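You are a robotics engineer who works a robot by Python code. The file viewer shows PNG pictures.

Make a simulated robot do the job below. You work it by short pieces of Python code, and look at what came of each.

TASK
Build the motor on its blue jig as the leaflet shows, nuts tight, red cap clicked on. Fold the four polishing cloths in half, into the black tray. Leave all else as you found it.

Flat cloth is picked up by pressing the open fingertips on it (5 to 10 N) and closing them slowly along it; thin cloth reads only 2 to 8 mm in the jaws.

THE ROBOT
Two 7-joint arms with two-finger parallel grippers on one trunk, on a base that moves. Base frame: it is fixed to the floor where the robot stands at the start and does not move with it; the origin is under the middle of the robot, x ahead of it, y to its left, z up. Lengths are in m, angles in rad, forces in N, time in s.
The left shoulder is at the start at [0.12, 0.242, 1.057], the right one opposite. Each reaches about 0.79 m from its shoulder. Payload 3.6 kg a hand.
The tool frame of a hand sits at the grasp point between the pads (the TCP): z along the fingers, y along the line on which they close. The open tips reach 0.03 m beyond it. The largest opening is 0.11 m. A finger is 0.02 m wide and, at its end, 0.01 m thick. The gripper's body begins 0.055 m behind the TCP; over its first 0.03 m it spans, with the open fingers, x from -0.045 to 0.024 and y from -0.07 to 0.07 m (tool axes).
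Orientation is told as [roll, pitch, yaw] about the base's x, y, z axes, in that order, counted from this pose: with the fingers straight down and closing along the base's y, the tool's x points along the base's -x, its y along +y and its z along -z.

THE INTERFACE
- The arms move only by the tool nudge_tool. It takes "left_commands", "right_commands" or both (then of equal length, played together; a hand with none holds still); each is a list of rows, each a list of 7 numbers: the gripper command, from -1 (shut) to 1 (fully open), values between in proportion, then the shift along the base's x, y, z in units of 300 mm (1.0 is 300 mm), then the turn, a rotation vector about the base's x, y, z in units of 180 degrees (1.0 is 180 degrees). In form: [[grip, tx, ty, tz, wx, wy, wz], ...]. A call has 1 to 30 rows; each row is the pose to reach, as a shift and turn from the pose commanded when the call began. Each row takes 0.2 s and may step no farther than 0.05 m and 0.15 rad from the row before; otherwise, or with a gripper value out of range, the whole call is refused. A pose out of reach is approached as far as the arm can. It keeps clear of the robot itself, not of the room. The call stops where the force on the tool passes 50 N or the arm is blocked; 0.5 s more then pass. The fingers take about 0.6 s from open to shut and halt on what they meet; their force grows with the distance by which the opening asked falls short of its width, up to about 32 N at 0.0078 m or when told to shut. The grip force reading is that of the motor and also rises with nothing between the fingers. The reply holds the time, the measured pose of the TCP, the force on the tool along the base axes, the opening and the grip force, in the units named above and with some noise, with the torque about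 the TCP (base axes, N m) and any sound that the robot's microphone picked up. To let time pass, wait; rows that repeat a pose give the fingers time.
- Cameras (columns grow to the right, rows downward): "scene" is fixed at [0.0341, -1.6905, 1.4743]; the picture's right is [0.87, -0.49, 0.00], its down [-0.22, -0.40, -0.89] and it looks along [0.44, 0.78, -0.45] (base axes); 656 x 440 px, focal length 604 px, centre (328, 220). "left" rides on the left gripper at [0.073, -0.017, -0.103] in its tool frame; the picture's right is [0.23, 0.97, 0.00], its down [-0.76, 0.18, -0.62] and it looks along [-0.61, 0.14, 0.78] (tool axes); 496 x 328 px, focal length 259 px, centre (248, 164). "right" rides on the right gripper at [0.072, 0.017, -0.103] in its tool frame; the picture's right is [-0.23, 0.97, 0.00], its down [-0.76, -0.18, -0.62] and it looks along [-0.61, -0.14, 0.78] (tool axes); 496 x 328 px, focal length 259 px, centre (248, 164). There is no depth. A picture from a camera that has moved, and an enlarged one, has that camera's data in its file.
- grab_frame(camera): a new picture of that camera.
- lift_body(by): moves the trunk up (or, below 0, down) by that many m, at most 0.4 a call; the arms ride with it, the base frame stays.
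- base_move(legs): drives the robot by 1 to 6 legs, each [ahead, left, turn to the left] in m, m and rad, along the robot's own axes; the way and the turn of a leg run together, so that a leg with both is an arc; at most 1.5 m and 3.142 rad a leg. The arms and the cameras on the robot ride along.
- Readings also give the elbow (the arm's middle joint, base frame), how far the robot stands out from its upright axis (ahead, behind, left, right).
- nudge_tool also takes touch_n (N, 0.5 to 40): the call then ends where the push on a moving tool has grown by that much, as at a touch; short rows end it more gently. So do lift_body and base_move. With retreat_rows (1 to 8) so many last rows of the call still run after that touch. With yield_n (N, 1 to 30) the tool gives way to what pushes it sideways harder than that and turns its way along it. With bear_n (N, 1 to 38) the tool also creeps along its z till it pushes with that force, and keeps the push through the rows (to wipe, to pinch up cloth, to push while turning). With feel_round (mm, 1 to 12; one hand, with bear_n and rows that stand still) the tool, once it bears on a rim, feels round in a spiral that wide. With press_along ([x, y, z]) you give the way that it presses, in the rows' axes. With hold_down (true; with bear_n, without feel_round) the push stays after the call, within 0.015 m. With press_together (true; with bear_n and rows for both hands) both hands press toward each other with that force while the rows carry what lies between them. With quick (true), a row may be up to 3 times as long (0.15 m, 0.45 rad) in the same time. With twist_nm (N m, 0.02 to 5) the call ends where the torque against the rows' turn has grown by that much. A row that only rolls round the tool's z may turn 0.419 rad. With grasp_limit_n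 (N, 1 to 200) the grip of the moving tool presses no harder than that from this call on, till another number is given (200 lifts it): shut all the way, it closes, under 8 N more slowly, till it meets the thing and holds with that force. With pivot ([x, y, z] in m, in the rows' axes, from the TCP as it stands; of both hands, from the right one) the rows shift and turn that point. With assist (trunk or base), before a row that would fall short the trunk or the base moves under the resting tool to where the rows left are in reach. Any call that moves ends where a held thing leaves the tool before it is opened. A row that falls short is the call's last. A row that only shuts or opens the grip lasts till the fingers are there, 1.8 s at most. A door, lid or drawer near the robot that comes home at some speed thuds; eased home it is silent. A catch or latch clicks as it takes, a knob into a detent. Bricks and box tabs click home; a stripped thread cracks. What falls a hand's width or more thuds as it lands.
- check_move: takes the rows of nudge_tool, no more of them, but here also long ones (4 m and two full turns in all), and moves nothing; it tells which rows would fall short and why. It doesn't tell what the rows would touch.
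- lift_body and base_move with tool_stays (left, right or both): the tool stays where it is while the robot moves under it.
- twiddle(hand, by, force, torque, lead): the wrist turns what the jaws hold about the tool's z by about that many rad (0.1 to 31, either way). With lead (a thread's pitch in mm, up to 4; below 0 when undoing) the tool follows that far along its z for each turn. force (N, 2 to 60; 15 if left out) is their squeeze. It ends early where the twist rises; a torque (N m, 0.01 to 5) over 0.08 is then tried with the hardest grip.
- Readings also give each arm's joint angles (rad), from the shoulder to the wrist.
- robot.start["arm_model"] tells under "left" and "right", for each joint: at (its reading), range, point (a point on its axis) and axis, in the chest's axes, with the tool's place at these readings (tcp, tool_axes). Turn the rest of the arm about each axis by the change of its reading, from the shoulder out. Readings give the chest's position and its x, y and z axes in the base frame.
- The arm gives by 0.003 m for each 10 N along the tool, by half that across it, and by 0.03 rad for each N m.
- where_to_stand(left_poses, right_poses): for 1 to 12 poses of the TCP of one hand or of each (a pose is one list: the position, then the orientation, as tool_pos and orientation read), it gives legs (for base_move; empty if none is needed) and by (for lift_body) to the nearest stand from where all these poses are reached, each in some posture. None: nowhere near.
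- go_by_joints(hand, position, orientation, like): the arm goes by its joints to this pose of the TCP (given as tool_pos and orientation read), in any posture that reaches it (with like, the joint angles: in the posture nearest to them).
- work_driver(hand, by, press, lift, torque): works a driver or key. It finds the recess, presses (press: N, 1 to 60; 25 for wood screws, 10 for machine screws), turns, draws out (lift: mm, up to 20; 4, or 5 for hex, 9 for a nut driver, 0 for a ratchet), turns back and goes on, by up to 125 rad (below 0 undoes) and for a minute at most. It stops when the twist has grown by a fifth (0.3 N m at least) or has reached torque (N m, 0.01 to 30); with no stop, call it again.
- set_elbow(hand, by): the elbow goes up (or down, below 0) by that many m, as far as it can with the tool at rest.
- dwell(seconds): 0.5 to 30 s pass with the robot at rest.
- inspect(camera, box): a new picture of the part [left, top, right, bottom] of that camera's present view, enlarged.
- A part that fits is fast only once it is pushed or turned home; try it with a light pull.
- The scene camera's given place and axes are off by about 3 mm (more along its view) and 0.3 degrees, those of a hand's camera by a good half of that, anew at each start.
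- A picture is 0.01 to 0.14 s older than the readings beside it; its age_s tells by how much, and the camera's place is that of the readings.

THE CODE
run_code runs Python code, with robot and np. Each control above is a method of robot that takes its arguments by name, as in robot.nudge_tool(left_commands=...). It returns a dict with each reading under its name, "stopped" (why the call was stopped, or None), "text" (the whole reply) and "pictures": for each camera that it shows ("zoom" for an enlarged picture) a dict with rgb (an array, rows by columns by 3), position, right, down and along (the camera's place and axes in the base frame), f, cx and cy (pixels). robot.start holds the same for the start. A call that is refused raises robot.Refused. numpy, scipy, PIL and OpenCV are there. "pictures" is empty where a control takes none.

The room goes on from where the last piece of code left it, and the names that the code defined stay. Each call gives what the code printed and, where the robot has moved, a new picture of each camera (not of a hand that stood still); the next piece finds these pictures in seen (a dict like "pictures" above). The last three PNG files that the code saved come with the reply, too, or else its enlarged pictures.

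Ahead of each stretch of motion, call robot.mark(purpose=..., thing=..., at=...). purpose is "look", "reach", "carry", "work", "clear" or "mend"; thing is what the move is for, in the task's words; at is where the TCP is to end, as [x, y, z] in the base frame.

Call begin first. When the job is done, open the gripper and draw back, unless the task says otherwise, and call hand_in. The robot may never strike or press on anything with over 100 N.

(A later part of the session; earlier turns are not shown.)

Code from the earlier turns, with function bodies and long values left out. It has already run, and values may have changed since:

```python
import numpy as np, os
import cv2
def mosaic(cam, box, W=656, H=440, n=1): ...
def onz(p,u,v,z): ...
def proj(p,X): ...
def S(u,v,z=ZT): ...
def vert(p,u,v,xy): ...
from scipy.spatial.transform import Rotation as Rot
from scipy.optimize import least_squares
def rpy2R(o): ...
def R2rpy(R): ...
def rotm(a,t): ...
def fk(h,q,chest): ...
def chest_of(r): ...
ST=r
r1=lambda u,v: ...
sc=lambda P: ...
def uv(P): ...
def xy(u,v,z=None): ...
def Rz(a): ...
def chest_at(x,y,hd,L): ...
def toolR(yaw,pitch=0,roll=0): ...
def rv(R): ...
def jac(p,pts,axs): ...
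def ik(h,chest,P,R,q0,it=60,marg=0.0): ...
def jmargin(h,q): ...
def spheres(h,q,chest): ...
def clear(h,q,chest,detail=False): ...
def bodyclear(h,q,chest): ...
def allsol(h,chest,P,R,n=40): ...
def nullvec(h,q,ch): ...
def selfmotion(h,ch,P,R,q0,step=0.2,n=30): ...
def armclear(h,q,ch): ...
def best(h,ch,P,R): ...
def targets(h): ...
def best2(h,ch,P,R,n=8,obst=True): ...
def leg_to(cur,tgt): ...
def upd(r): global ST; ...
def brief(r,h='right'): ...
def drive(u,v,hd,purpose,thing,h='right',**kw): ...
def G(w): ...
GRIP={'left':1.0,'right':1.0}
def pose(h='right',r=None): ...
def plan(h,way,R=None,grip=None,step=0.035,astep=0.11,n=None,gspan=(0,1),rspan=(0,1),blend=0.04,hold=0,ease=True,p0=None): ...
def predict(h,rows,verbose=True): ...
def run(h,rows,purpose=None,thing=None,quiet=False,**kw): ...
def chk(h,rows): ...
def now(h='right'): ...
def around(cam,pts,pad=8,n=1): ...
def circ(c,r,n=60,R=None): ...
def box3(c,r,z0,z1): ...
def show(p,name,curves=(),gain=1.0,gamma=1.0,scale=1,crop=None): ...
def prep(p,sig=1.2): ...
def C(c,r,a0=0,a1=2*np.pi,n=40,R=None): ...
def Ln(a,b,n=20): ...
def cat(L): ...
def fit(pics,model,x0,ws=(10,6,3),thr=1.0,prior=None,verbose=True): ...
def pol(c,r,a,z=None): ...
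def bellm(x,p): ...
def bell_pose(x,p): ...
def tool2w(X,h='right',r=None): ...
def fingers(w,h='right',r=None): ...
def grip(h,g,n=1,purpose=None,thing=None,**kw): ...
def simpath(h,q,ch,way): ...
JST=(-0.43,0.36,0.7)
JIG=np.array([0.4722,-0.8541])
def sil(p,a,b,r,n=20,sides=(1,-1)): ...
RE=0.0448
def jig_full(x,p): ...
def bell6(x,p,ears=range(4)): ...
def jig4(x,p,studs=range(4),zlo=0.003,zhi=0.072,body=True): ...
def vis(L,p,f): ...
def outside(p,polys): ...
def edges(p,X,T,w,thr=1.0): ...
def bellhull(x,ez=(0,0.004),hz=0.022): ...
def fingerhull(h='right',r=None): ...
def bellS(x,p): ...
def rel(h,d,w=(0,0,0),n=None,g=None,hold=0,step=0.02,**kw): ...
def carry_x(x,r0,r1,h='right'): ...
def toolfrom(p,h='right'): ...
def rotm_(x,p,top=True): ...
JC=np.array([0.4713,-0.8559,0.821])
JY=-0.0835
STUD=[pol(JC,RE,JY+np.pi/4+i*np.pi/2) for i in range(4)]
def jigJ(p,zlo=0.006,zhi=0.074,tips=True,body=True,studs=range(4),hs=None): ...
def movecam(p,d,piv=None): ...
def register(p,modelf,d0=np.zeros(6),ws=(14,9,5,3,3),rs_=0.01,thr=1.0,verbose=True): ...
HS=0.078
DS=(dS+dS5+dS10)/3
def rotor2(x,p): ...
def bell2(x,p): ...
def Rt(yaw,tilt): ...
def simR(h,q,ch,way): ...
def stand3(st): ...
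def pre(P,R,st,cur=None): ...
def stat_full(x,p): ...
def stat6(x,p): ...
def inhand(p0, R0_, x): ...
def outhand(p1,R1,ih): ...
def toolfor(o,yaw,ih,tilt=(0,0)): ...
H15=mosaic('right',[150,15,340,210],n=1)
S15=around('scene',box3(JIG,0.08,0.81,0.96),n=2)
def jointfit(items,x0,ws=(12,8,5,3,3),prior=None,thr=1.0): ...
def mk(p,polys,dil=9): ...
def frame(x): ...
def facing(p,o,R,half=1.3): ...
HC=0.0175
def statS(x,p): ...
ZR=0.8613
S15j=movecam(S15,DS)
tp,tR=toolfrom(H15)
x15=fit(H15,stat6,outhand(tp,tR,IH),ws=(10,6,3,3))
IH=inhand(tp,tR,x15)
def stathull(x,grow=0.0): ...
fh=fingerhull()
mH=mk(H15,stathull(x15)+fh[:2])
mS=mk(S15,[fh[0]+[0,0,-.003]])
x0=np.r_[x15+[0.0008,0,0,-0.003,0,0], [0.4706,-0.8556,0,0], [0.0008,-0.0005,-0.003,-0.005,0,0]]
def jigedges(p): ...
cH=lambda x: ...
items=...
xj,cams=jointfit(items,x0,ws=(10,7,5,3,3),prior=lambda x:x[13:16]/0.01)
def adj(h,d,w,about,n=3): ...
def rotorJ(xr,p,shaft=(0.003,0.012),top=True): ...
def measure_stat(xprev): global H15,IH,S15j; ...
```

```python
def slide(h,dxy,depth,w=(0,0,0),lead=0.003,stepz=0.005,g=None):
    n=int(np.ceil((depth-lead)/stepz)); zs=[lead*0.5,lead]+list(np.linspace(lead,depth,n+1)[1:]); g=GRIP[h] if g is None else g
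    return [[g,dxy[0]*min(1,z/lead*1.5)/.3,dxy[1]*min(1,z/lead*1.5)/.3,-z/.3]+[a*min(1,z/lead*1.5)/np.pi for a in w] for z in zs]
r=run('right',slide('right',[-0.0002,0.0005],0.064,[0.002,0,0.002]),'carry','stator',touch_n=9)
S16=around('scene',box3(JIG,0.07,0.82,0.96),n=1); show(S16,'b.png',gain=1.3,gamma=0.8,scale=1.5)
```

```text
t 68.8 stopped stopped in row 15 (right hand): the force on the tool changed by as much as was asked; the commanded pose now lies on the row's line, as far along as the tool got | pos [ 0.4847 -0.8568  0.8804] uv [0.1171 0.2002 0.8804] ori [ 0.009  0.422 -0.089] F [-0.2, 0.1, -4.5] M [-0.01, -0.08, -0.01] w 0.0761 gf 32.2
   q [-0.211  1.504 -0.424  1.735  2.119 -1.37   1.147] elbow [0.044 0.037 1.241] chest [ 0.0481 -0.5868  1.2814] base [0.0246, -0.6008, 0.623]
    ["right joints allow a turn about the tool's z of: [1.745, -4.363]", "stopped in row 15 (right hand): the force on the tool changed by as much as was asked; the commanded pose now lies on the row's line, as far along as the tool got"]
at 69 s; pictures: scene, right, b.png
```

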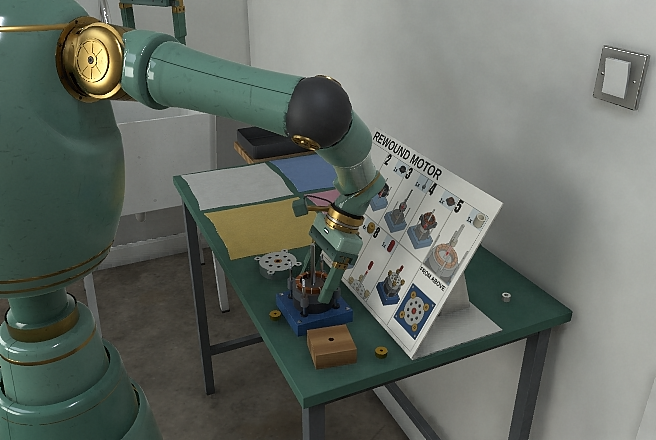

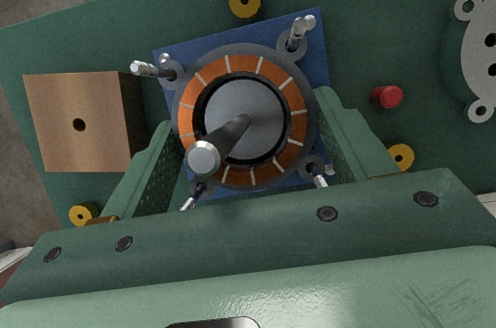

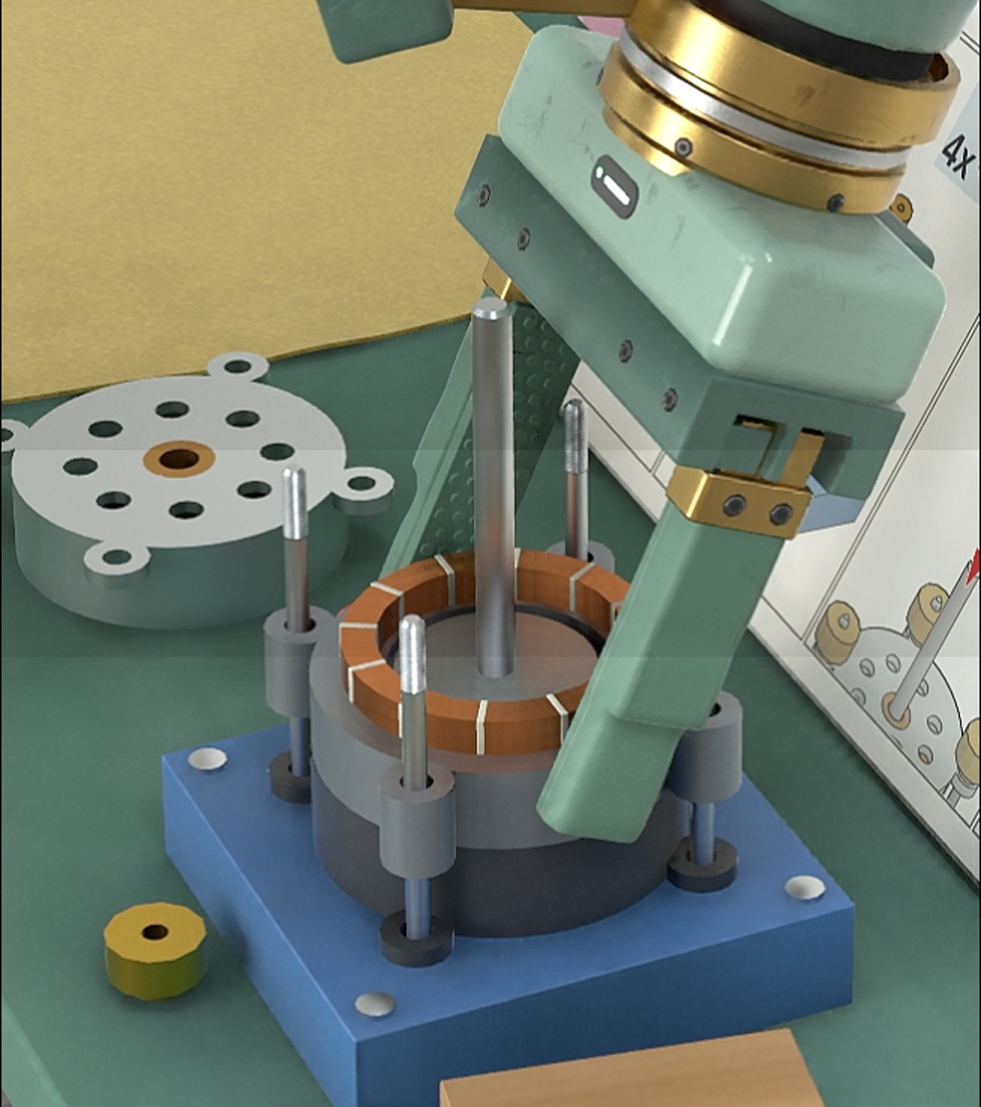

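```python
SP=np.array([0.8215,-1.002]); Rv=toolR(np.pi/2-0.08); Pg=np.array([SP[0],SP[1],0.833])
for st,jst in (((-0.165,0.2,0.9),JST),((-0.165,0.25,0.9),JST),((-0.16,0.25,1.0),JST),((-0.165,0.2,0.9),(-0.43,0.40,0.7))):
    P1,R1=pre(Pg+[0,0,0.29],Rv,st); p,R=pose(); q=np.array(ST['right_joint angles'])
    o=simR('right',q,chest_of(ST),[(p+[0,0,0.11],R),(P1,R1)]); q=o[-1][0]; print(st,jst,uv(P1).round(3),q.round(2),o[-1][1])
    t=stand3(st); ch=chest_at(*t,0.22)
    for q,ok,cl in simR('right',q,ch,[(Pg,Rv),(Pg+[0,0,0.29],Rv)]): print('    ',q.round(2),ok,'%.3f'%cl,clear('right',q,ch,True),uv(fk('right',q,ch)[2][3]).round(2))
    t=stand3(jst); ch=chest_at(*t,0.22); Rj=toolR(-0.09); print('    hand after drive',uv(fk('right',q,ch)[0]).round(3))
    for q,ok,cl in simR('right',q,ch,[(xy(0.103,0.2,1.0),Rj),(xy(0.103,0.2,0.9),Rj),(xy(0.103,0.2,1.0),Rj),(xy(0.098,0.375,0.95),Rj),(xy(0.098,0.375,0.84),Rj),(xy(0.098,0.375,0.95),Rj),(xy(0.103,0.2,1.0),Rj),(xy(0.103,0.2,0.9),Rj)]): print('   J',q.round(2),ok,'%.3f'%cl,uv(fk('right',q,ch)[2][3]).round(2))
```

```text
(-0.165, 0.2, 0.9) (-0.43, 0.36, 0.7) [0.232 0.18  1.123] [ 0.45  2.02 -0.66  1.84  2.35 -1.47 -0.27] True
     [ 0.31  1.41 -0.95  1.47  1.72 -1.   -0.36] True 0.030 (np.float64(0.02), 'body', np.float64(0.016), 'body') [ 0.31 -0.07  1.21]
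     [ 0.46  2.02 -0.68  1.84  2.35 -1.45 -0.28] True 0.045 (np.float64(0.116), 'body', np.float64(0.016), 'body') [ 0.27 -0.11  1.4 ]
    hand after drive [0.163 0.12  1.123]
   J [-0.13  1.95 -0.42  2.09  1.89 -0.99  1.43] True 0.238 [-0.01  0.01  1.38]
   J [-0.26  1.4  -0.19  1.93  1.59 -1.36  1.52] True 0.188 [-0.03 -0.02  1.22]
   J [-0.14  1.97 -0.41  2.09  1.9  -0.97  1.42] True 0.201 [-0.01  0.02  1.38]
   J [-1.06  2.33  0.45  1.89  1.89 -0.86  1.8 ] True 0.217 [0.07 0.18 1.35]
   J [-1.15  2.57  0.25  1.68  1.85 -0.4   1.71] False 0.169 [0.07 0.25 1.34]
   J [-0.97  2.52  0.23  1.89  2.02 -0.61  1.66] True 0.185 [0.06 0.23 1.38]
   J [-0.3   2.15 -0.4   2.09  1.96 -0.73  1.31] True 0.220 [0.   0.06 1.42]
   J [-0.82  2.   -0.07  1.93  1.64 -0.63  1.48] True 0.188 [0.04 0.07 1.34]
(-0.165, 0.25, 0.9) (-0.43, 0.36, 0.7) [0.222 0.131 1.123] [ 0.57  2.1  -0.87  1.82  2.37 -1.41 -0.44] True
     [ 0.45  1.51 -1.24  1.46  1.83 -0.82 -0.55] True 0.035 (np.float64(0.02), 'body', np.float64(0.016), 'body') [ 0.31 -0.03  1.24]
     [ 0.59  2.1  -0.89  1.82  2.37 -1.41 -0.45] True 0.049 (np.float64(0.116), 'body', np.float64(0.016), 'body') [ 0.24 -0.08  1.41]
    hand after drive [0.154 0.071 1.123]
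   J [-0.1   1.93 -0.43  2.09  1.89 -1.02  1.44] True 0.238 [-0.01  0.01  1.37]
   J [-0.28  1.37 -0.14  1.93  1.59 -1.4   1.52] True 0.188 [-0.04 -0.02  1.21]
   J [-0.64  1.33  0.54  2.09  1.88 -1.8   1.66] False 0.200 [-0.06 -0.04  1.22]
   J [-1.1   2.28  0.52  1.89  1.87 -0.93  1.82] True 0.217 [0.07 0.17 1.34]
   J [-1.15  2.57  0.25  1.68  1.85 -0.4   1.71] False 0.169 [0.07 0.25 1.34]
   J [-0.97  2.52  0.23  1.89  2.02 -0.61  1.66] True 0.185 [0.06 0.23 1.38]
   J [-0.3   2.15 -0.4   2.09  1.96 -0.73  1.31] True 0.220 [0.   0.06 1.42]
   J [-0.82  2.   -0.07  1.93  1.64 -0.63  1.48] True 0.188 [0.04 0.07 1.34]
(-0.16, 0.25, 1.0) (-0.43, 0.36, 0.7) [0.186 0.076 1.123] [ 0.7   2.24 -1.1   1.88  2.39 -1.32 -0.53] True
     [ 0.64  1.62 -1.61  1.51  1.92 -0.62 -0.64] True 0.046 (np.float64(0.02), 'body', np.float64(0.016), 'body') [ 0.34 -0.    1.27]
     [ 0.73  2.24 -1.12  1.87  2.38 -1.33 -0.53] True 0.055 (np.float64(0.116), 'body', np.float64(0.016), 'body') [ 0.24 -0.06  1.42]
    hand after drive [0.117 0.015 1.123]
   J [-0.1   1.93 -0.43  2.09  1.89 -1.02  1.44] True 0.238 [-0.01  0.01  1.37]
   J [-0.27  1.38 -0.15  1.93  1.59 -1.39  1.52] True 0.188 [-0.04 -0.02  1.21]
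   J [-0.14  1.96 -0.41  2.09  1.89 -0.98  1.43] True 0.201 [-0.01  0.01  1.38]
   J [-1.06  2.33  0.46  1.89  1.89 -0.86  1.8 ] True 0.217 [0.07 0.18 1.35]
   J [-1.15  2.57  0.25  1.68  1.85 -0.4   1.71] False 0.169 [0.07 0.25 1.34]
   J [-0.97  2.52  0.23  1.89  2.02 -0.61  1.66] True 0.185 [0.06 0.23 1.38]
   J [-0.3   2.15 -0.4   2.09  1.96 -0.73  1.31] True 0.220 [0.   0.06 1.42]
   J [-0.82  2.   -0.07  1.93  1.64 -0.63  1.48] True 0.188 [0.04 0.07 1.34]
(-0.165, 0.2, 0.9) (-0.43, 0.4, 0.7) [0.232 0.18  1.123] [ 0.45  2.02 -0.66  1.84  2.35 -1.47 -0.27] True
     [ 0.31  1.41 -0.95  1.47  1.72 -1.   -0.36] True 0.030 (np.float64(0.02), 'body', np.float64(0.016), 'body') [ 0.31 -0.07  1.21]
     [ 0.46  2.02 -0.68  1.84  2.35 -1.45 -0.28] True 0.045 (np.float64(0.116), 'body', np.float64(0.016), 'body') [ 0.27 -0.11  1.4 ]
    hand after drive [0.163 0.16  1.123]
   J [ 0.02  2.01 -0.65  2.08  1.93 -0.88  1.26] True 0.238 [-0.03  0.04  1.4 ]
   J [-0.16  1.67 -0.53  1.92  1.62 -0.96  1.38] True 0.188 [-0.01  0.03  1.29]
   J [-0.01  2.03 -0.64  2.08  1.93 -0.86  1.25] True 0.201 [-0.03  0.05  1.4 ]
   J [-1.    2.2   0.39  1.95  1.82 -0.89  1.78] True 0.217 [0.06 0.18 1.35]
   J [-1.15  2.57  0.15  1.73  1.75 -0.31  1.72] False 0.169 [0.07 0.29 1.34]
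   J [-0.9   2.47  0.11  1.95  1.96 -0.54  1.61] True 0.185 [0.06 0.24 1.39]
   J [-0.19  2.16 -0.59  2.08  2.01 -0.66  1.13] True 0.220 [-0.01  0.08  1.43]
   J [-0.64  1.93 -0.27  1.92  1.66 -0.62  1.34] True 0.188 [0.02 0.08 1.34]
at 69 s; pictures: none, as the robot has not moved
```

```python
grip('right',G(0.092),1,'clear','stator',quiet=True)
SST=(-0.16,0.25,1.0)
P1,R1=pre(Pg+[0,0,0.29],Rv,SST); p,R=pose()
rows=plan('right',[p+[0,0,0.14],P1],R1,grip=G(0.04),rspan=(0.3,1),gspan=(0.5,1),blend=0.035,astep=0.145,step=0.04); print(len(rows)); predict('right',rows)
if chk('right',rows):
    run('right',rows,'reach','spacer')
    drive(*SST,'reach','spacer'); now()
S17=around('scene',box3(JIG,0.07,0.82,0.96),n=1); show(S17,'b.png',gain=1.3,gamma=0.8,scale=1.5)
```

```text
15
pred q [ 0.71  2.24 -1.11  1.88  2.38 -1.32 -0.53] True end (np.float64(0.147), 'body', np.float64(0.297), 'body') arm 0.260 worst 0.073 elbow [-0.07  0.    1.43]
check: every row is in reach
t 73.4 stopped None | pos [ 0.5427 -0.987   1.1222] uv [0.1853 0.075  1.1222] ori [ 0.002 -0.002  1.195] F [-0.2, 0.0, -0.1] M [0.01, -0.04, -0.01] w 0.04 gf 0.0
   q [ 0.717  2.238 -1.11   1.876  2.382 -1.323 -0.534] elbow [-0.071  0.003  1.426] chest [ 0.048  -0.5866  1.2814] base [0.0246, -0.6008, 0.623]
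    ["right joints allow a turn about the tool's z of: [4.014, -3.491]"]
t 76.3 stopped None | pos [ 0.822  -1.0033  1.1225] uv [0.465  0.0811 1.1225] ori [0.002 0.    1.492] F [0.0, -0.1, -0.3] M [0.02, 0.0, 0.01] w 0.04 gf 0.0
   q [ 0.717  2.239 -1.11   1.874  2.384 -1.325 -0.532] elbow [ 0.24  -0.063  1.427] chest [ 0.2308 -0.7661  1.2816] base [0.2134, -0.791, 0.922]
   wanted [ 0.2125 -0.785   0.92  ]
clear (np.float64(0.116), 'body', np.float64(0.015), 'body') arm 0.054
at 76 s; pictures: scene, right, left, b.png
```

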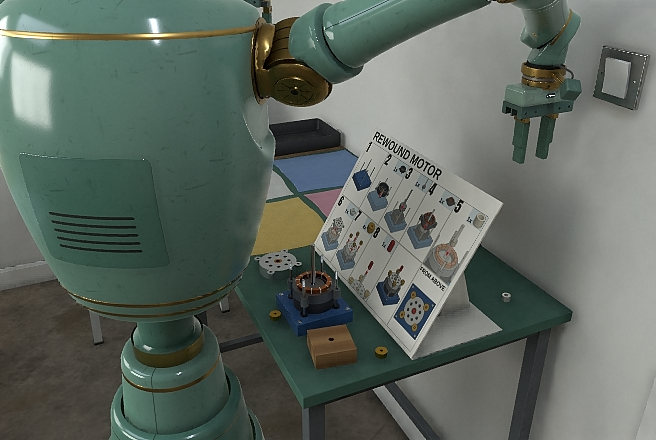

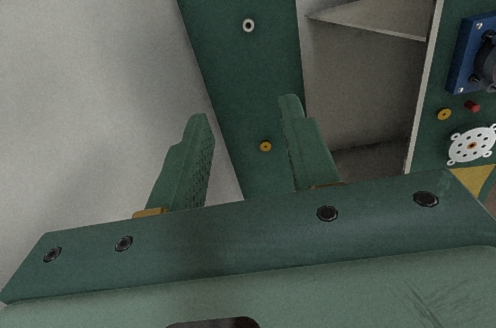

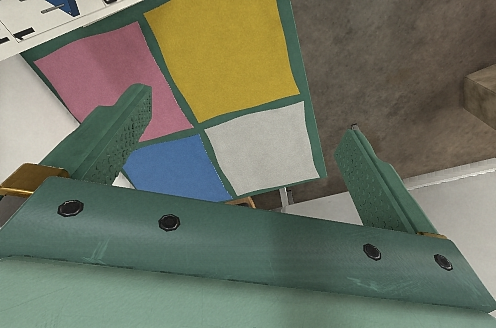

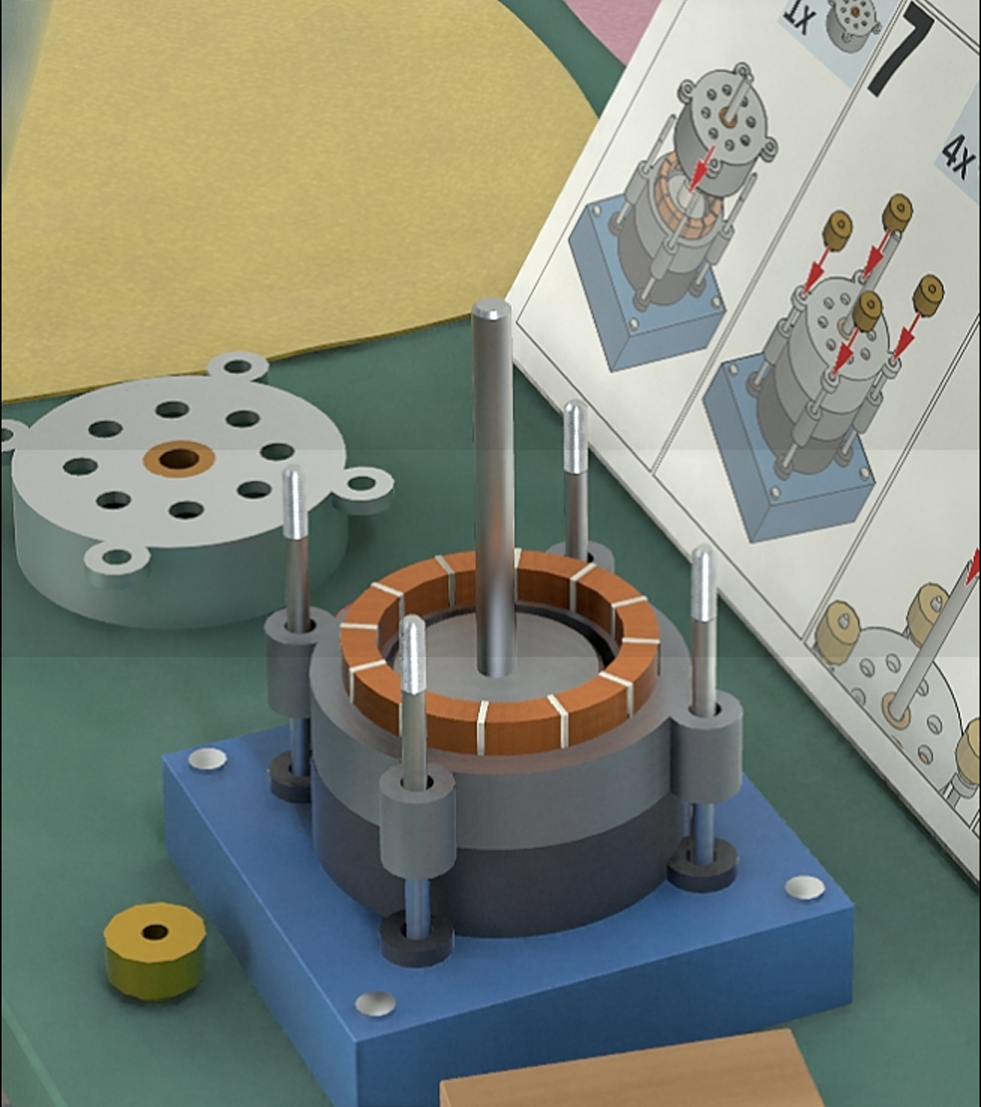

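```python
A18=around('right',box3(SP,0.015,0.797,0.812),n=1)
def blob(p,f,near,rad=60):
    im=p['rgb'].astype(float); m=f(im).astype(np.uint8); n,lab,stt,cen=cv2.connectedComponentsWithStats(m)
    c=proj(p,near); best_=None
    for i in range(1,n):
        if stt[i,4]>80 and np.linalg.norm(cen[i]-c)<rad*4 and (best_ is None or stt[i,4]>stt[best_,4]): best_=i
    ys,xs=np.nonzero(lab==best_); return np.array([(xs.min()+xs.max()+1)/2,(ys.min()+ys.max()+1)/2]),stt[best_]
c,stt=blob(A18,lambda im:im.min(-1)>120,np.array([SP[0],SP[1],0.81]),15); o=onz(A18,c[0],c[1],0.811); print(o,stt)
def ring(x,p): return [C(x[:3],x[3],n=50),C(x[:3],x[4],n=30)]
rows=plan('right',[[o[0]-0.001,o[1],0.862]],Rv,step=0.035,grip=G(0.03)); predict('right',rows)
run('right',rows,'reach','spacer'); now()
A19=around('right',box3(o,0.016,0.797,0.812),n=1)
show(A19,'a.png',[cat(ring([o[0],o[1],0.811,0.008,0.0046],A19))[0]],gain=1.2,gamma=0.8,scale=2)
S19=around('scene',box3(o,0.03,0.797,0.85),n=1); show(S19,'b.png',gain=1.2,gamma=0.8,scale=1.5)
```

```text
[ 0.8206 -1.0007  0.811 ] [ 221  116   67   74 2569]
pred q [ 0.66  1.7  -1.58  1.61  1.89 -0.68 -0.56] True end (np.float64(0.023), 'body', np.float64(0.018), 'body') arm 0.054 worst 0.015 elbow [ 0.33 -0.02  1.29]
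t 78.6 stopped None | pos [ 0.8191 -1.0005  0.8618] uv [0.4619 0.0837 0.8618] ori [0.    0.002 1.487] F [-0.3, -0.2, -0.3] M [0.03, -0.04, 0.0] w 0.0311 gf 0.1
   q [ 0.616  1.7   -1.536  1.607  1.888 -0.677 -0.559] elbow [ 0.331 -0.017  1.29 ] chest [ 0.2305 -0.7661  1.2816] base [0.2134, -0.791, 0.922]
    ["right joints allow a turn about the tool's z of: [3.491, -2.443]"]
clear (np.float64(0.022), 'body', np.float64(0.018), 'body') arm 0.054
at 79 s; pictures: scene, right, a.png, b.png
```

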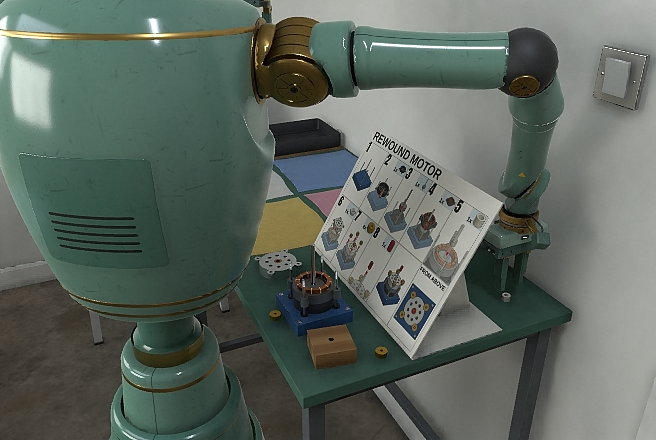

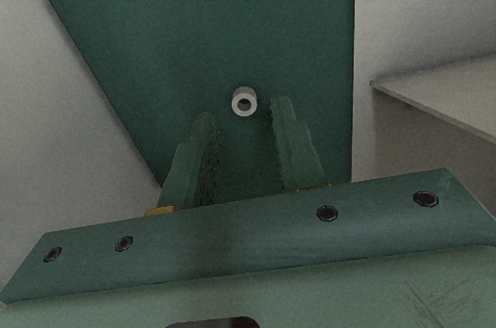

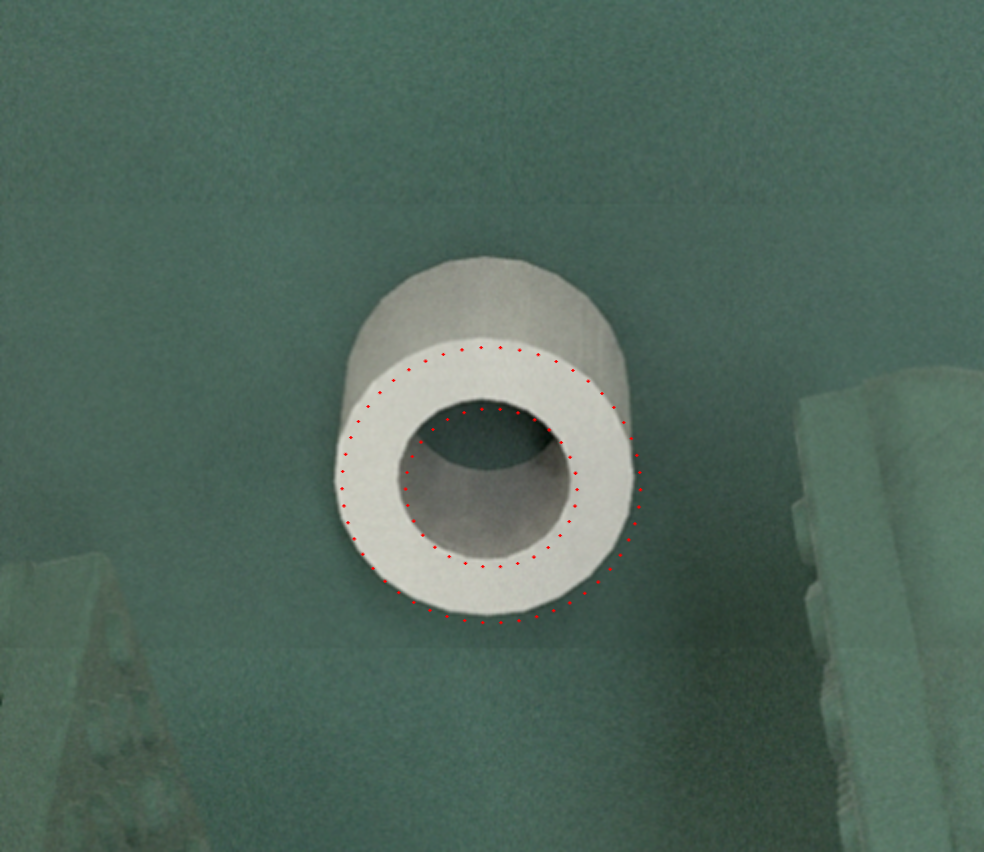

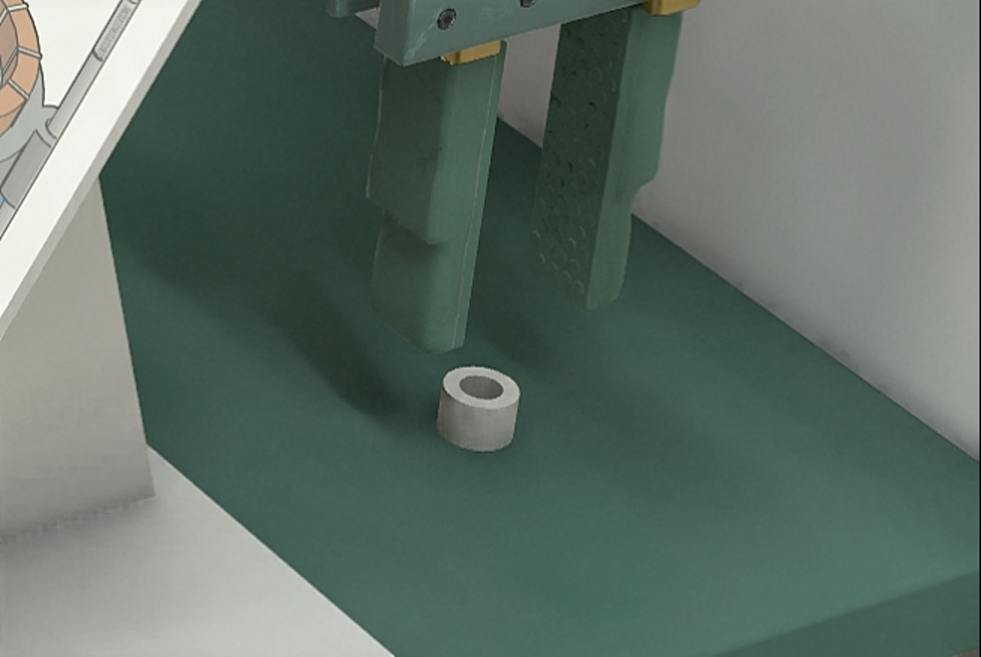

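```python
x19=fit(A19,lambda x,p:ring([x[0],x[1],x[2],0.008,0.0046],p),[o[0]+.0003,o[1]-.0005,0.811],ws=(6,3,3))
GO=np.array([0.0005,-0.001,0])
tp,tR=toolfrom(A19); o2=onz(A19,*proj(A19,x19),0.811); print(tp,o2)
d=np.array([o2[0],o2[1],0.833])-tR@GO-tp; print(d)
run('right',rel('right',d,step=0.012,g=G(0.024)),'reach','spacer')
r=grip('right',-1.0)
```

```text
fit [ 0.8208 -1.0012  0.8108] n 80 inl 80 med 0.14
[ 0.8192 -1.0006  0.862 ] [ 0.8208 -1.0013  0.811 ]
[ 0.0006 -0.0001 -0.029 ]
t 79.8 stopped None | pos [ 0.8197 -1.0012  0.8326] uv [0.4625 0.083  0.8326] ori [0.001 0.002 1.496] F [-0.1, -0.2, -0.3] M [0.03, 0.0, 0.0] w 0.023 gf 0.1
   q [ 0.592  1.62  -1.56   1.524  1.894 -0.625 -0.604] elbow [ 0.338 -0.007  1.268] chest [ 0.2304 -0.766   1.2816] base [0.2134, -0.791, 0.922]
    ["right joints allow a turn about the tool's z of: [3.491, -2.269]"]
t 80.5 stopped None | pos [ 0.8193 -1.0006  0.8328] uv [0.4621 0.0836 0.8328] ori [0.002 0.002 1.487] F [-0.2, -0.1, -0.1] M [0.02, -0.02, -0.01] w 0.0131 gf 32.0
   q [ 0.592  1.62  -1.559  1.525  1.89  -0.625 -0.592] elbow [ 0.338 -0.007  1.268] chest [ 0.2305 -0.766   1.2816] base [0.2134, -0.791, 0.922]
    ["right joints allow a turn about the tool's z of: [3.491, -2.269]"]
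at 81 s; pictures: scene, right
```

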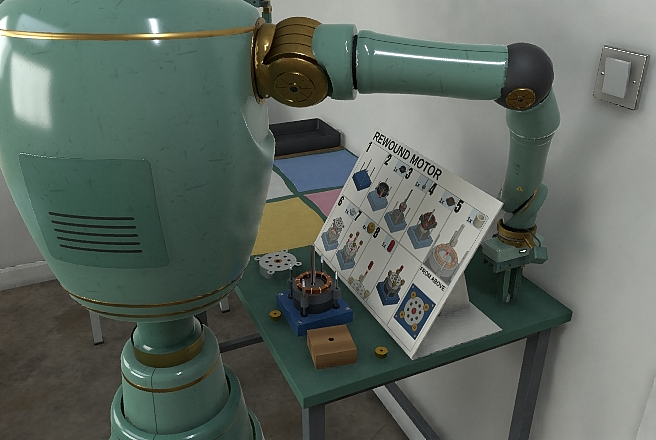

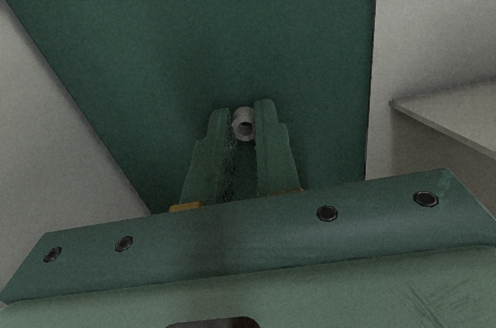

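```python
p,R=pose()
run('right',plan('right',[p+[0,0,0.285]],None,step=0.04),'carry','spacer')
Rj=toolR(-0.09)
for jst in (JST,(-0.43,0.44,0.7),(-0.43,0.5,0.7),(-0.45,0.40,0.9),(-0.45,0.46,0.85),(-0.42,0.48,0.5)):
    t=stand3(jst); ch=chest_at(*t,0.22); q=np.array(ST['right_joint angles']); print(jst,'hand after drive',uv(fk('right',q,ch)[0]).round(3))
    way=[(0.103,0.2,1.0),(0.103,0.2,0.9),(0.103,0.2,0.99),(0.098,0.30,0.98),(0.098,0.375,0.9),(0.098,0.375,0.84),(0.098,0.375,0.95),(0.103,0.2,1.0),(0.103,0.2,0.9),(0.103,0.2,0.99),(0.032,0.213,0.99),(0.032,0.213,0.83),(0.073,0.168,0.95),(0.16,0.038,0.95),(0.16,0.038,0.83)]
    o=simR('right',q,ch,[(xy(*w_),Rj) for w_ in way]); print('   ok',all(a[1] for a in o),'j1',np.array([a[0][0] for a in o]).round(1),'minmarg %.2f'%min(jmargin('right',a[0]).min() for a in o),'elb z',np.array([fk('right',a[0],ch)[2][3][2] for a in o]).round(2))
```

```text
t 82.8 stopped None | pos [ 0.8195 -1.0006  1.1181] uv [0.4623 0.0836 1.1181] ori [0.002 0.002 1.491] F [-0.2, -0.3, -0.5] M [0.05, -0.02, -0.01] w 0.0131 gf 31.7
   q [ 0.705  2.234 -1.112  1.888  2.372 -1.306 -0.524] elbow [ 0.242 -0.061  1.427] chest [ 0.2304 -0.7661  1.2819] base [0.2134, -0.791, 0.922]
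    ["right joints allow a turn about the tool's z of: [4.014, -3.491]"]
(-0.43, 0.36, 0.7) hand after drive [0.115 0.022 1.118]
   ok False j1 [-0.1 -0.9 -0.2 -0.8 -1.2 -1.2 -1.  -0.3 -0.8 -0.3 -0.3 -1.2 -0.8 -1.  -1.2] minmarg 0.00 elb z [1.38 1.3  1.37 1.36 1.34 1.34 1.38 1.42 1.34 1.41 1.43 1.31 1.43 1.37 1.31]
(-0.43, 0.44, 0.7) hand after drive [0.115 0.102 1.118]
   ok False j1 [ 0.1 -0.   0.1 -0.3 -1.1 -1.2 -0.8 -0.1 -0.4 -0.1 -0.2 -0.4 -0.3  0.2  0.1] minmarg 0.00 elb z [1.41 1.32 1.4  1.35 1.31 1.33 1.39 1.43 1.34 1.42 1.46 1.26 1.42 1.35 1.24]
(-0.43, 0.5, 0.7) hand after drive [0.115 0.162 1.118]
   ok True j1 [ 0.2  0.1  0.2 -0.  -0.1 -0.  -0.1  0.2  0.1  0.2  0.1 -0.   0.1  0.5  0.4] minmarg 0.15 elb z [1.42 1.34 1.41 1.38 1.17 1.12 1.21 1.42 1.34 1.41 1.45 1.29 1.4  1.33 1.23]
(-0.45, 0.4, 0.9) hand after drive [0.152 0.177 1.118]
   ok False j1 [ 0.2 -0.   0.1 -0.2 -0.9 -1.2 -0.6  0.1 -0.1  0.1 -0.1 -0.  -0.   0.6  0.7] minmarg 0.00 elb z [1.44 1.36 1.43 1.41 1.32 1.31 1.38 1.44 1.36 1.44 1.46 1.29 1.42 1.36 1.26]
(-0.45, 0.46, 0.85) hand after drive [0.14  0.207 1.118]
   ok False j1 [ 0.3  0.1  0.3 -0.1 -0.8 -1.2 -0.5  0.3  0.1  0.2  0.   0.1  0.2  0.7  0.6] minmarg 0.00 elb z [1.43 1.35 1.43 1.42 1.29 1.3  1.37 1.43 1.36 1.43 1.46 1.3  1.41 1.34 1.24]
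(-0.42, 0.48, 0.5) hand after drive [0.047 0.04  1.118]
   ok False j1 [-0.1 -0.1 -0.1 -0.8 -1.2 -1.2 -0.9 -0.3 -0.9 -0.3 -0.2 -1.2 -0.4 -0.3 -1.2] minmarg 0.00 elb z [1.34 1.2  1.34 1.35 1.33 1.34 1.39 1.4  1.33 1.39 1.42 1.3  1.39 1.31 1.3 ]
at 83 s; pictures: scene, right
```

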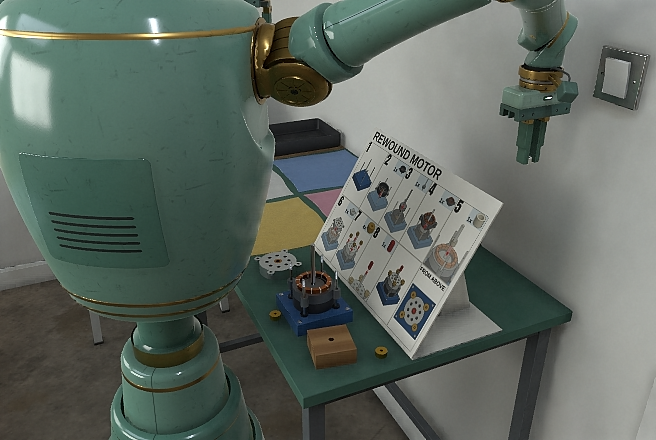

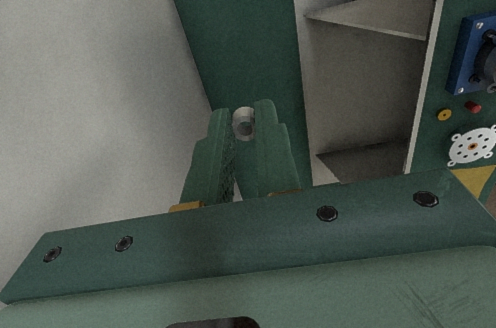

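```python
JST=(-0.43,0.51,0.7)
drive(*JST,'carry','spacer')
def Rlev(yaw,bx=0.011,by=0.004): return Rot.from_rotvec([bx,by,0]).as_matrix()@toolR(yaw)
Rj=Rlev(-0.09); Pt=np.array([0.4706,-0.8554,0.9915])-Rj@(GO+[0,0,0.03])*[1,1,0]
rows=plan('right',[Pt+[0,0,0.035],Pt],Rj,rspan=(0,0.9),blend=0.03,astep=0.145); print(len(rows)); predict('right',rows)
if chk('right',rows): run('right',rows,'carry','spacer')
H20=mosaic('right',[150,0,360,190],n=1); H20['cam']='H'
S20=around('scene',box3(JIG,0.06,0.86,0.99),n=2); S20['cam']='S'
show(H20,'a.png',gain=1.3,gamma=0.8); show(S20,'b.png',gain=1.3,gamma=0.8,scale=1.5)
```

```text
t 85.6 stopped None | pos [ 0.4816 -0.8828  1.1184] uv [0.1161 0.174  1.1184] ori [0.001 0.003 1.194] F [-0.3, -0.1, -0.2] M [0.0, -0.04, 0.0] w 0.0131 gf 32.5
   q [ 0.703  2.234 -1.11   1.887  2.37  -1.306 -0.524] elbow [-0.136  0.1    1.427] chest [-0.0129 -0.4856  1.2819] base [-0.0389, -0.5054, 0.626]
   wanted [-0.0359 -0.5043  0.62  ]
12
pred q [ 0.26  2.08 -1.11  1.93  2.14 -0.72  0.71] True end (np.float64(0.174), 'box', np.float64(0.401), 'box') arm 0.233 worst 0.174 elbow [-0.06  0.13  1.41]
check: every row is in reach
t 88.5 stopped None | pos [ 0.4716 -0.8546  0.9912] uv [0.1038 0.2013 0.9912] ori [ 0.012  0.005 -0.091] F [-0.2, -0.1, -0.2] M [0.02, -0.03, 0.0] w 0.0131 gf 32.2
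   q [ 0.248  2.082 -1.105  1.932  2.143 -0.714  0.703] elbow [-0.06   0.135  1.411] chest [-0.0123 -0.4863  1.282 ] base [-0.0389, -0.5054, 0.626]
    ["right joints allow a turn about the tool's z of: [2.967, -4.014]"]
at 88 s; pictures: scene, right, left, a.png, b.png
```

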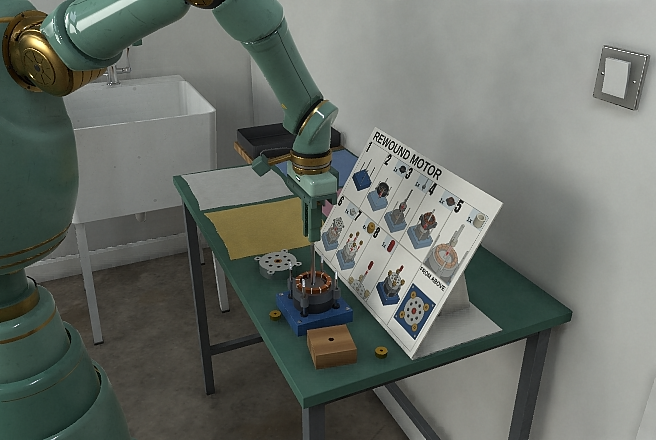

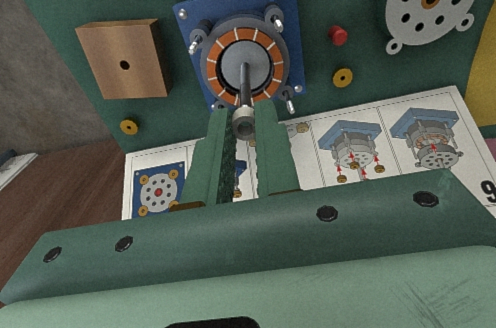

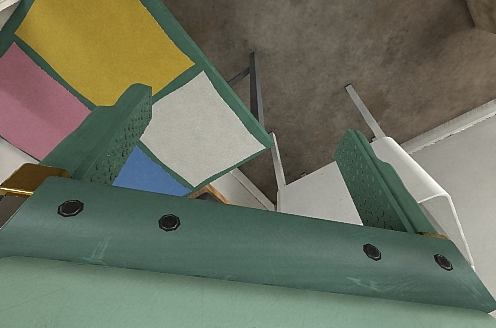

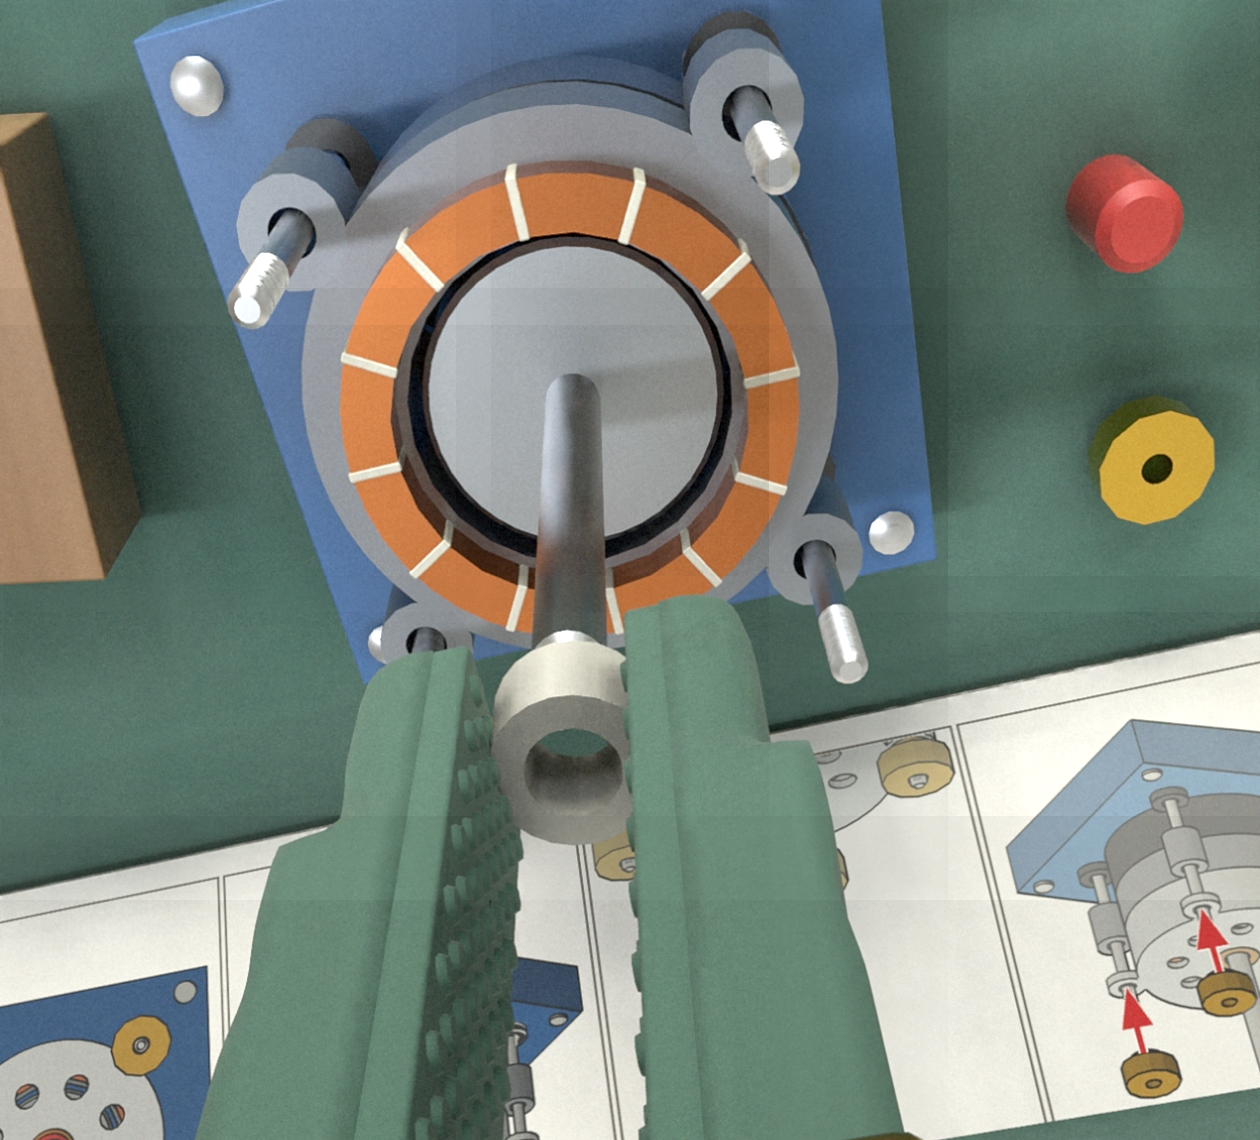

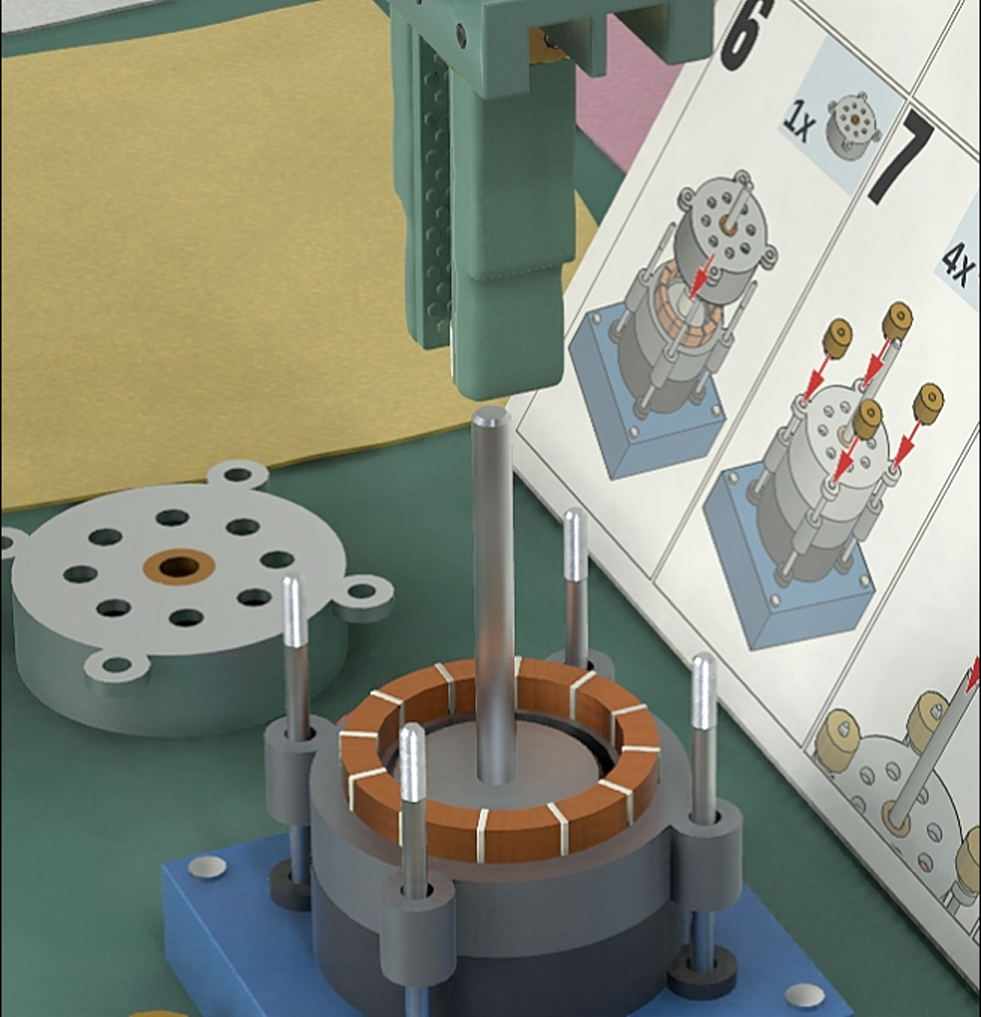

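```python
def viacam(p,d,X):
    piv=JC+[0,0,.06]; return piv+Rot.from_rotvec(d[3:6]).as_matrix()@(np.array(X)-piv)+d[:3]
tp,tR=toolfrom(H20); fh=fingerhull()
body=[box3(JC,0.0395,JC[2],JC[2]+0.048)]+[box3(e,0.0078,JC[2],JC[2]+0.04) for e in STUD]
mE=mk(H20,[b+[-.001,0,.003] for b in body]+fh[:2]); mF=mk(H20,fh[:2]+[box3(tp,0.009,tp[2]-.035,tp[2]-.02)]); mF2=mk(H20,fh[:2])
S20j=movecam(S20,DS)
def studs_up(p,which=range(4),z0=0.045): 
    L=[]
    for i in which: L+=sil(p,STUD[i]+[0,0,z0],STUD[i]+[0,0,0.075],0.00245,24)+[C(STUD[i]+[0,0,HS],0.0015,n=14)]
    return L
def shaftJ(xr,p,z0=0.004,z1=0.078):
    R=Rot.from_rotvec([xr[2],xr[3],0]).as_matrix(); o=np.array([xr[0],xr[1],ZR]); T=lambda v:o+R@np.array(v,float)
    return sil(p,T([0,0,z0]),T([0,0,z1]),.004,40)+([C(o,.0211,n=50,R=R)] if p['cam']=='H' else [C(T([0,0,.085]),.003,n=16,R=R)])
x0=np.r_[JC[0],JC[1],JY,0.861,0,0, 0.471,-0.8555,-0.006,0.0015, 0.001,0,-0.003,-0.012,-0.004,0.002]
items=[(H20,cH,lambda x,p:jigedges(p),mE),(H20,cH,lambda x,p:studs_up(p,(0,1,2))+stat6(x[:6],p)+shaftJ(x[6:10],p),mF),
       (S20j,None,lambda x,p:statS(x[:6],p)+shaftJ(x[6:10],p),None)]
xj,cams=jointfit(items,x0,ws=(12,8,5,3,3),prior=lambda x:x[13:16]/0.01); print(xj[:6],xj[6:10],xj[10:])
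H20['mask']=mF2
xs_=fit(H20,lambda x,p:[C(tp+tR@x[:3],.008,n=60,R=tR),C(tp+tR@x[:3],.0046,n=40,R=tR),C(tp+tR@(x[:3]+[0,0,.012]),.008,-.9,.9,n=20,R=tR)],[0.0005,-0.001,0.022],ws=(10,6,3,3))
spb=viacam(H20,xj[10:],tp+tR@(xs_+[0,0,.012])); sh=np.array([xj[6],xj[7],ZR])+Rot.from_rotvec([xj[8],xj[9],0]).as_matrix()@[0,0,.085]
print('spacer bottom',spb,'shaft top',sh,'need',sh-spb)
show(cams[1],'a.png',[cat(items[1][2](xj,cams[1]))[0],(cat(jigedges(0))[0],1),(circ(viacam(H20,xj[10:],tp+tR@xs_),.008),2),(circ(spb,.008),2)],gain=1.3,gamma=0.8)
```

```text
parts [(244, 242, 0.2), (522, 437, 0.4), (326, 212, 0.59)]
[ 0.4715 -0.8564 -0.0828  0.8613  0.0007  0.0049] [ 0.4708 -0.8557 -0.0012  0.0001] [ 0.0002 -0.0008 -0.0016 -0.0112 -0.0059  0.002 ]
fit [-0.0001 -0.0008  0.0223] n 55 inl 47 med 0.21
spacer bottom [ 0.4705 -0.8549  0.9552] shaft top [ 0.4708 -0.8556  0.9463] need [ 0.0003 -0.0007 -0.0089]
at 88 s; pictures: a.png
```

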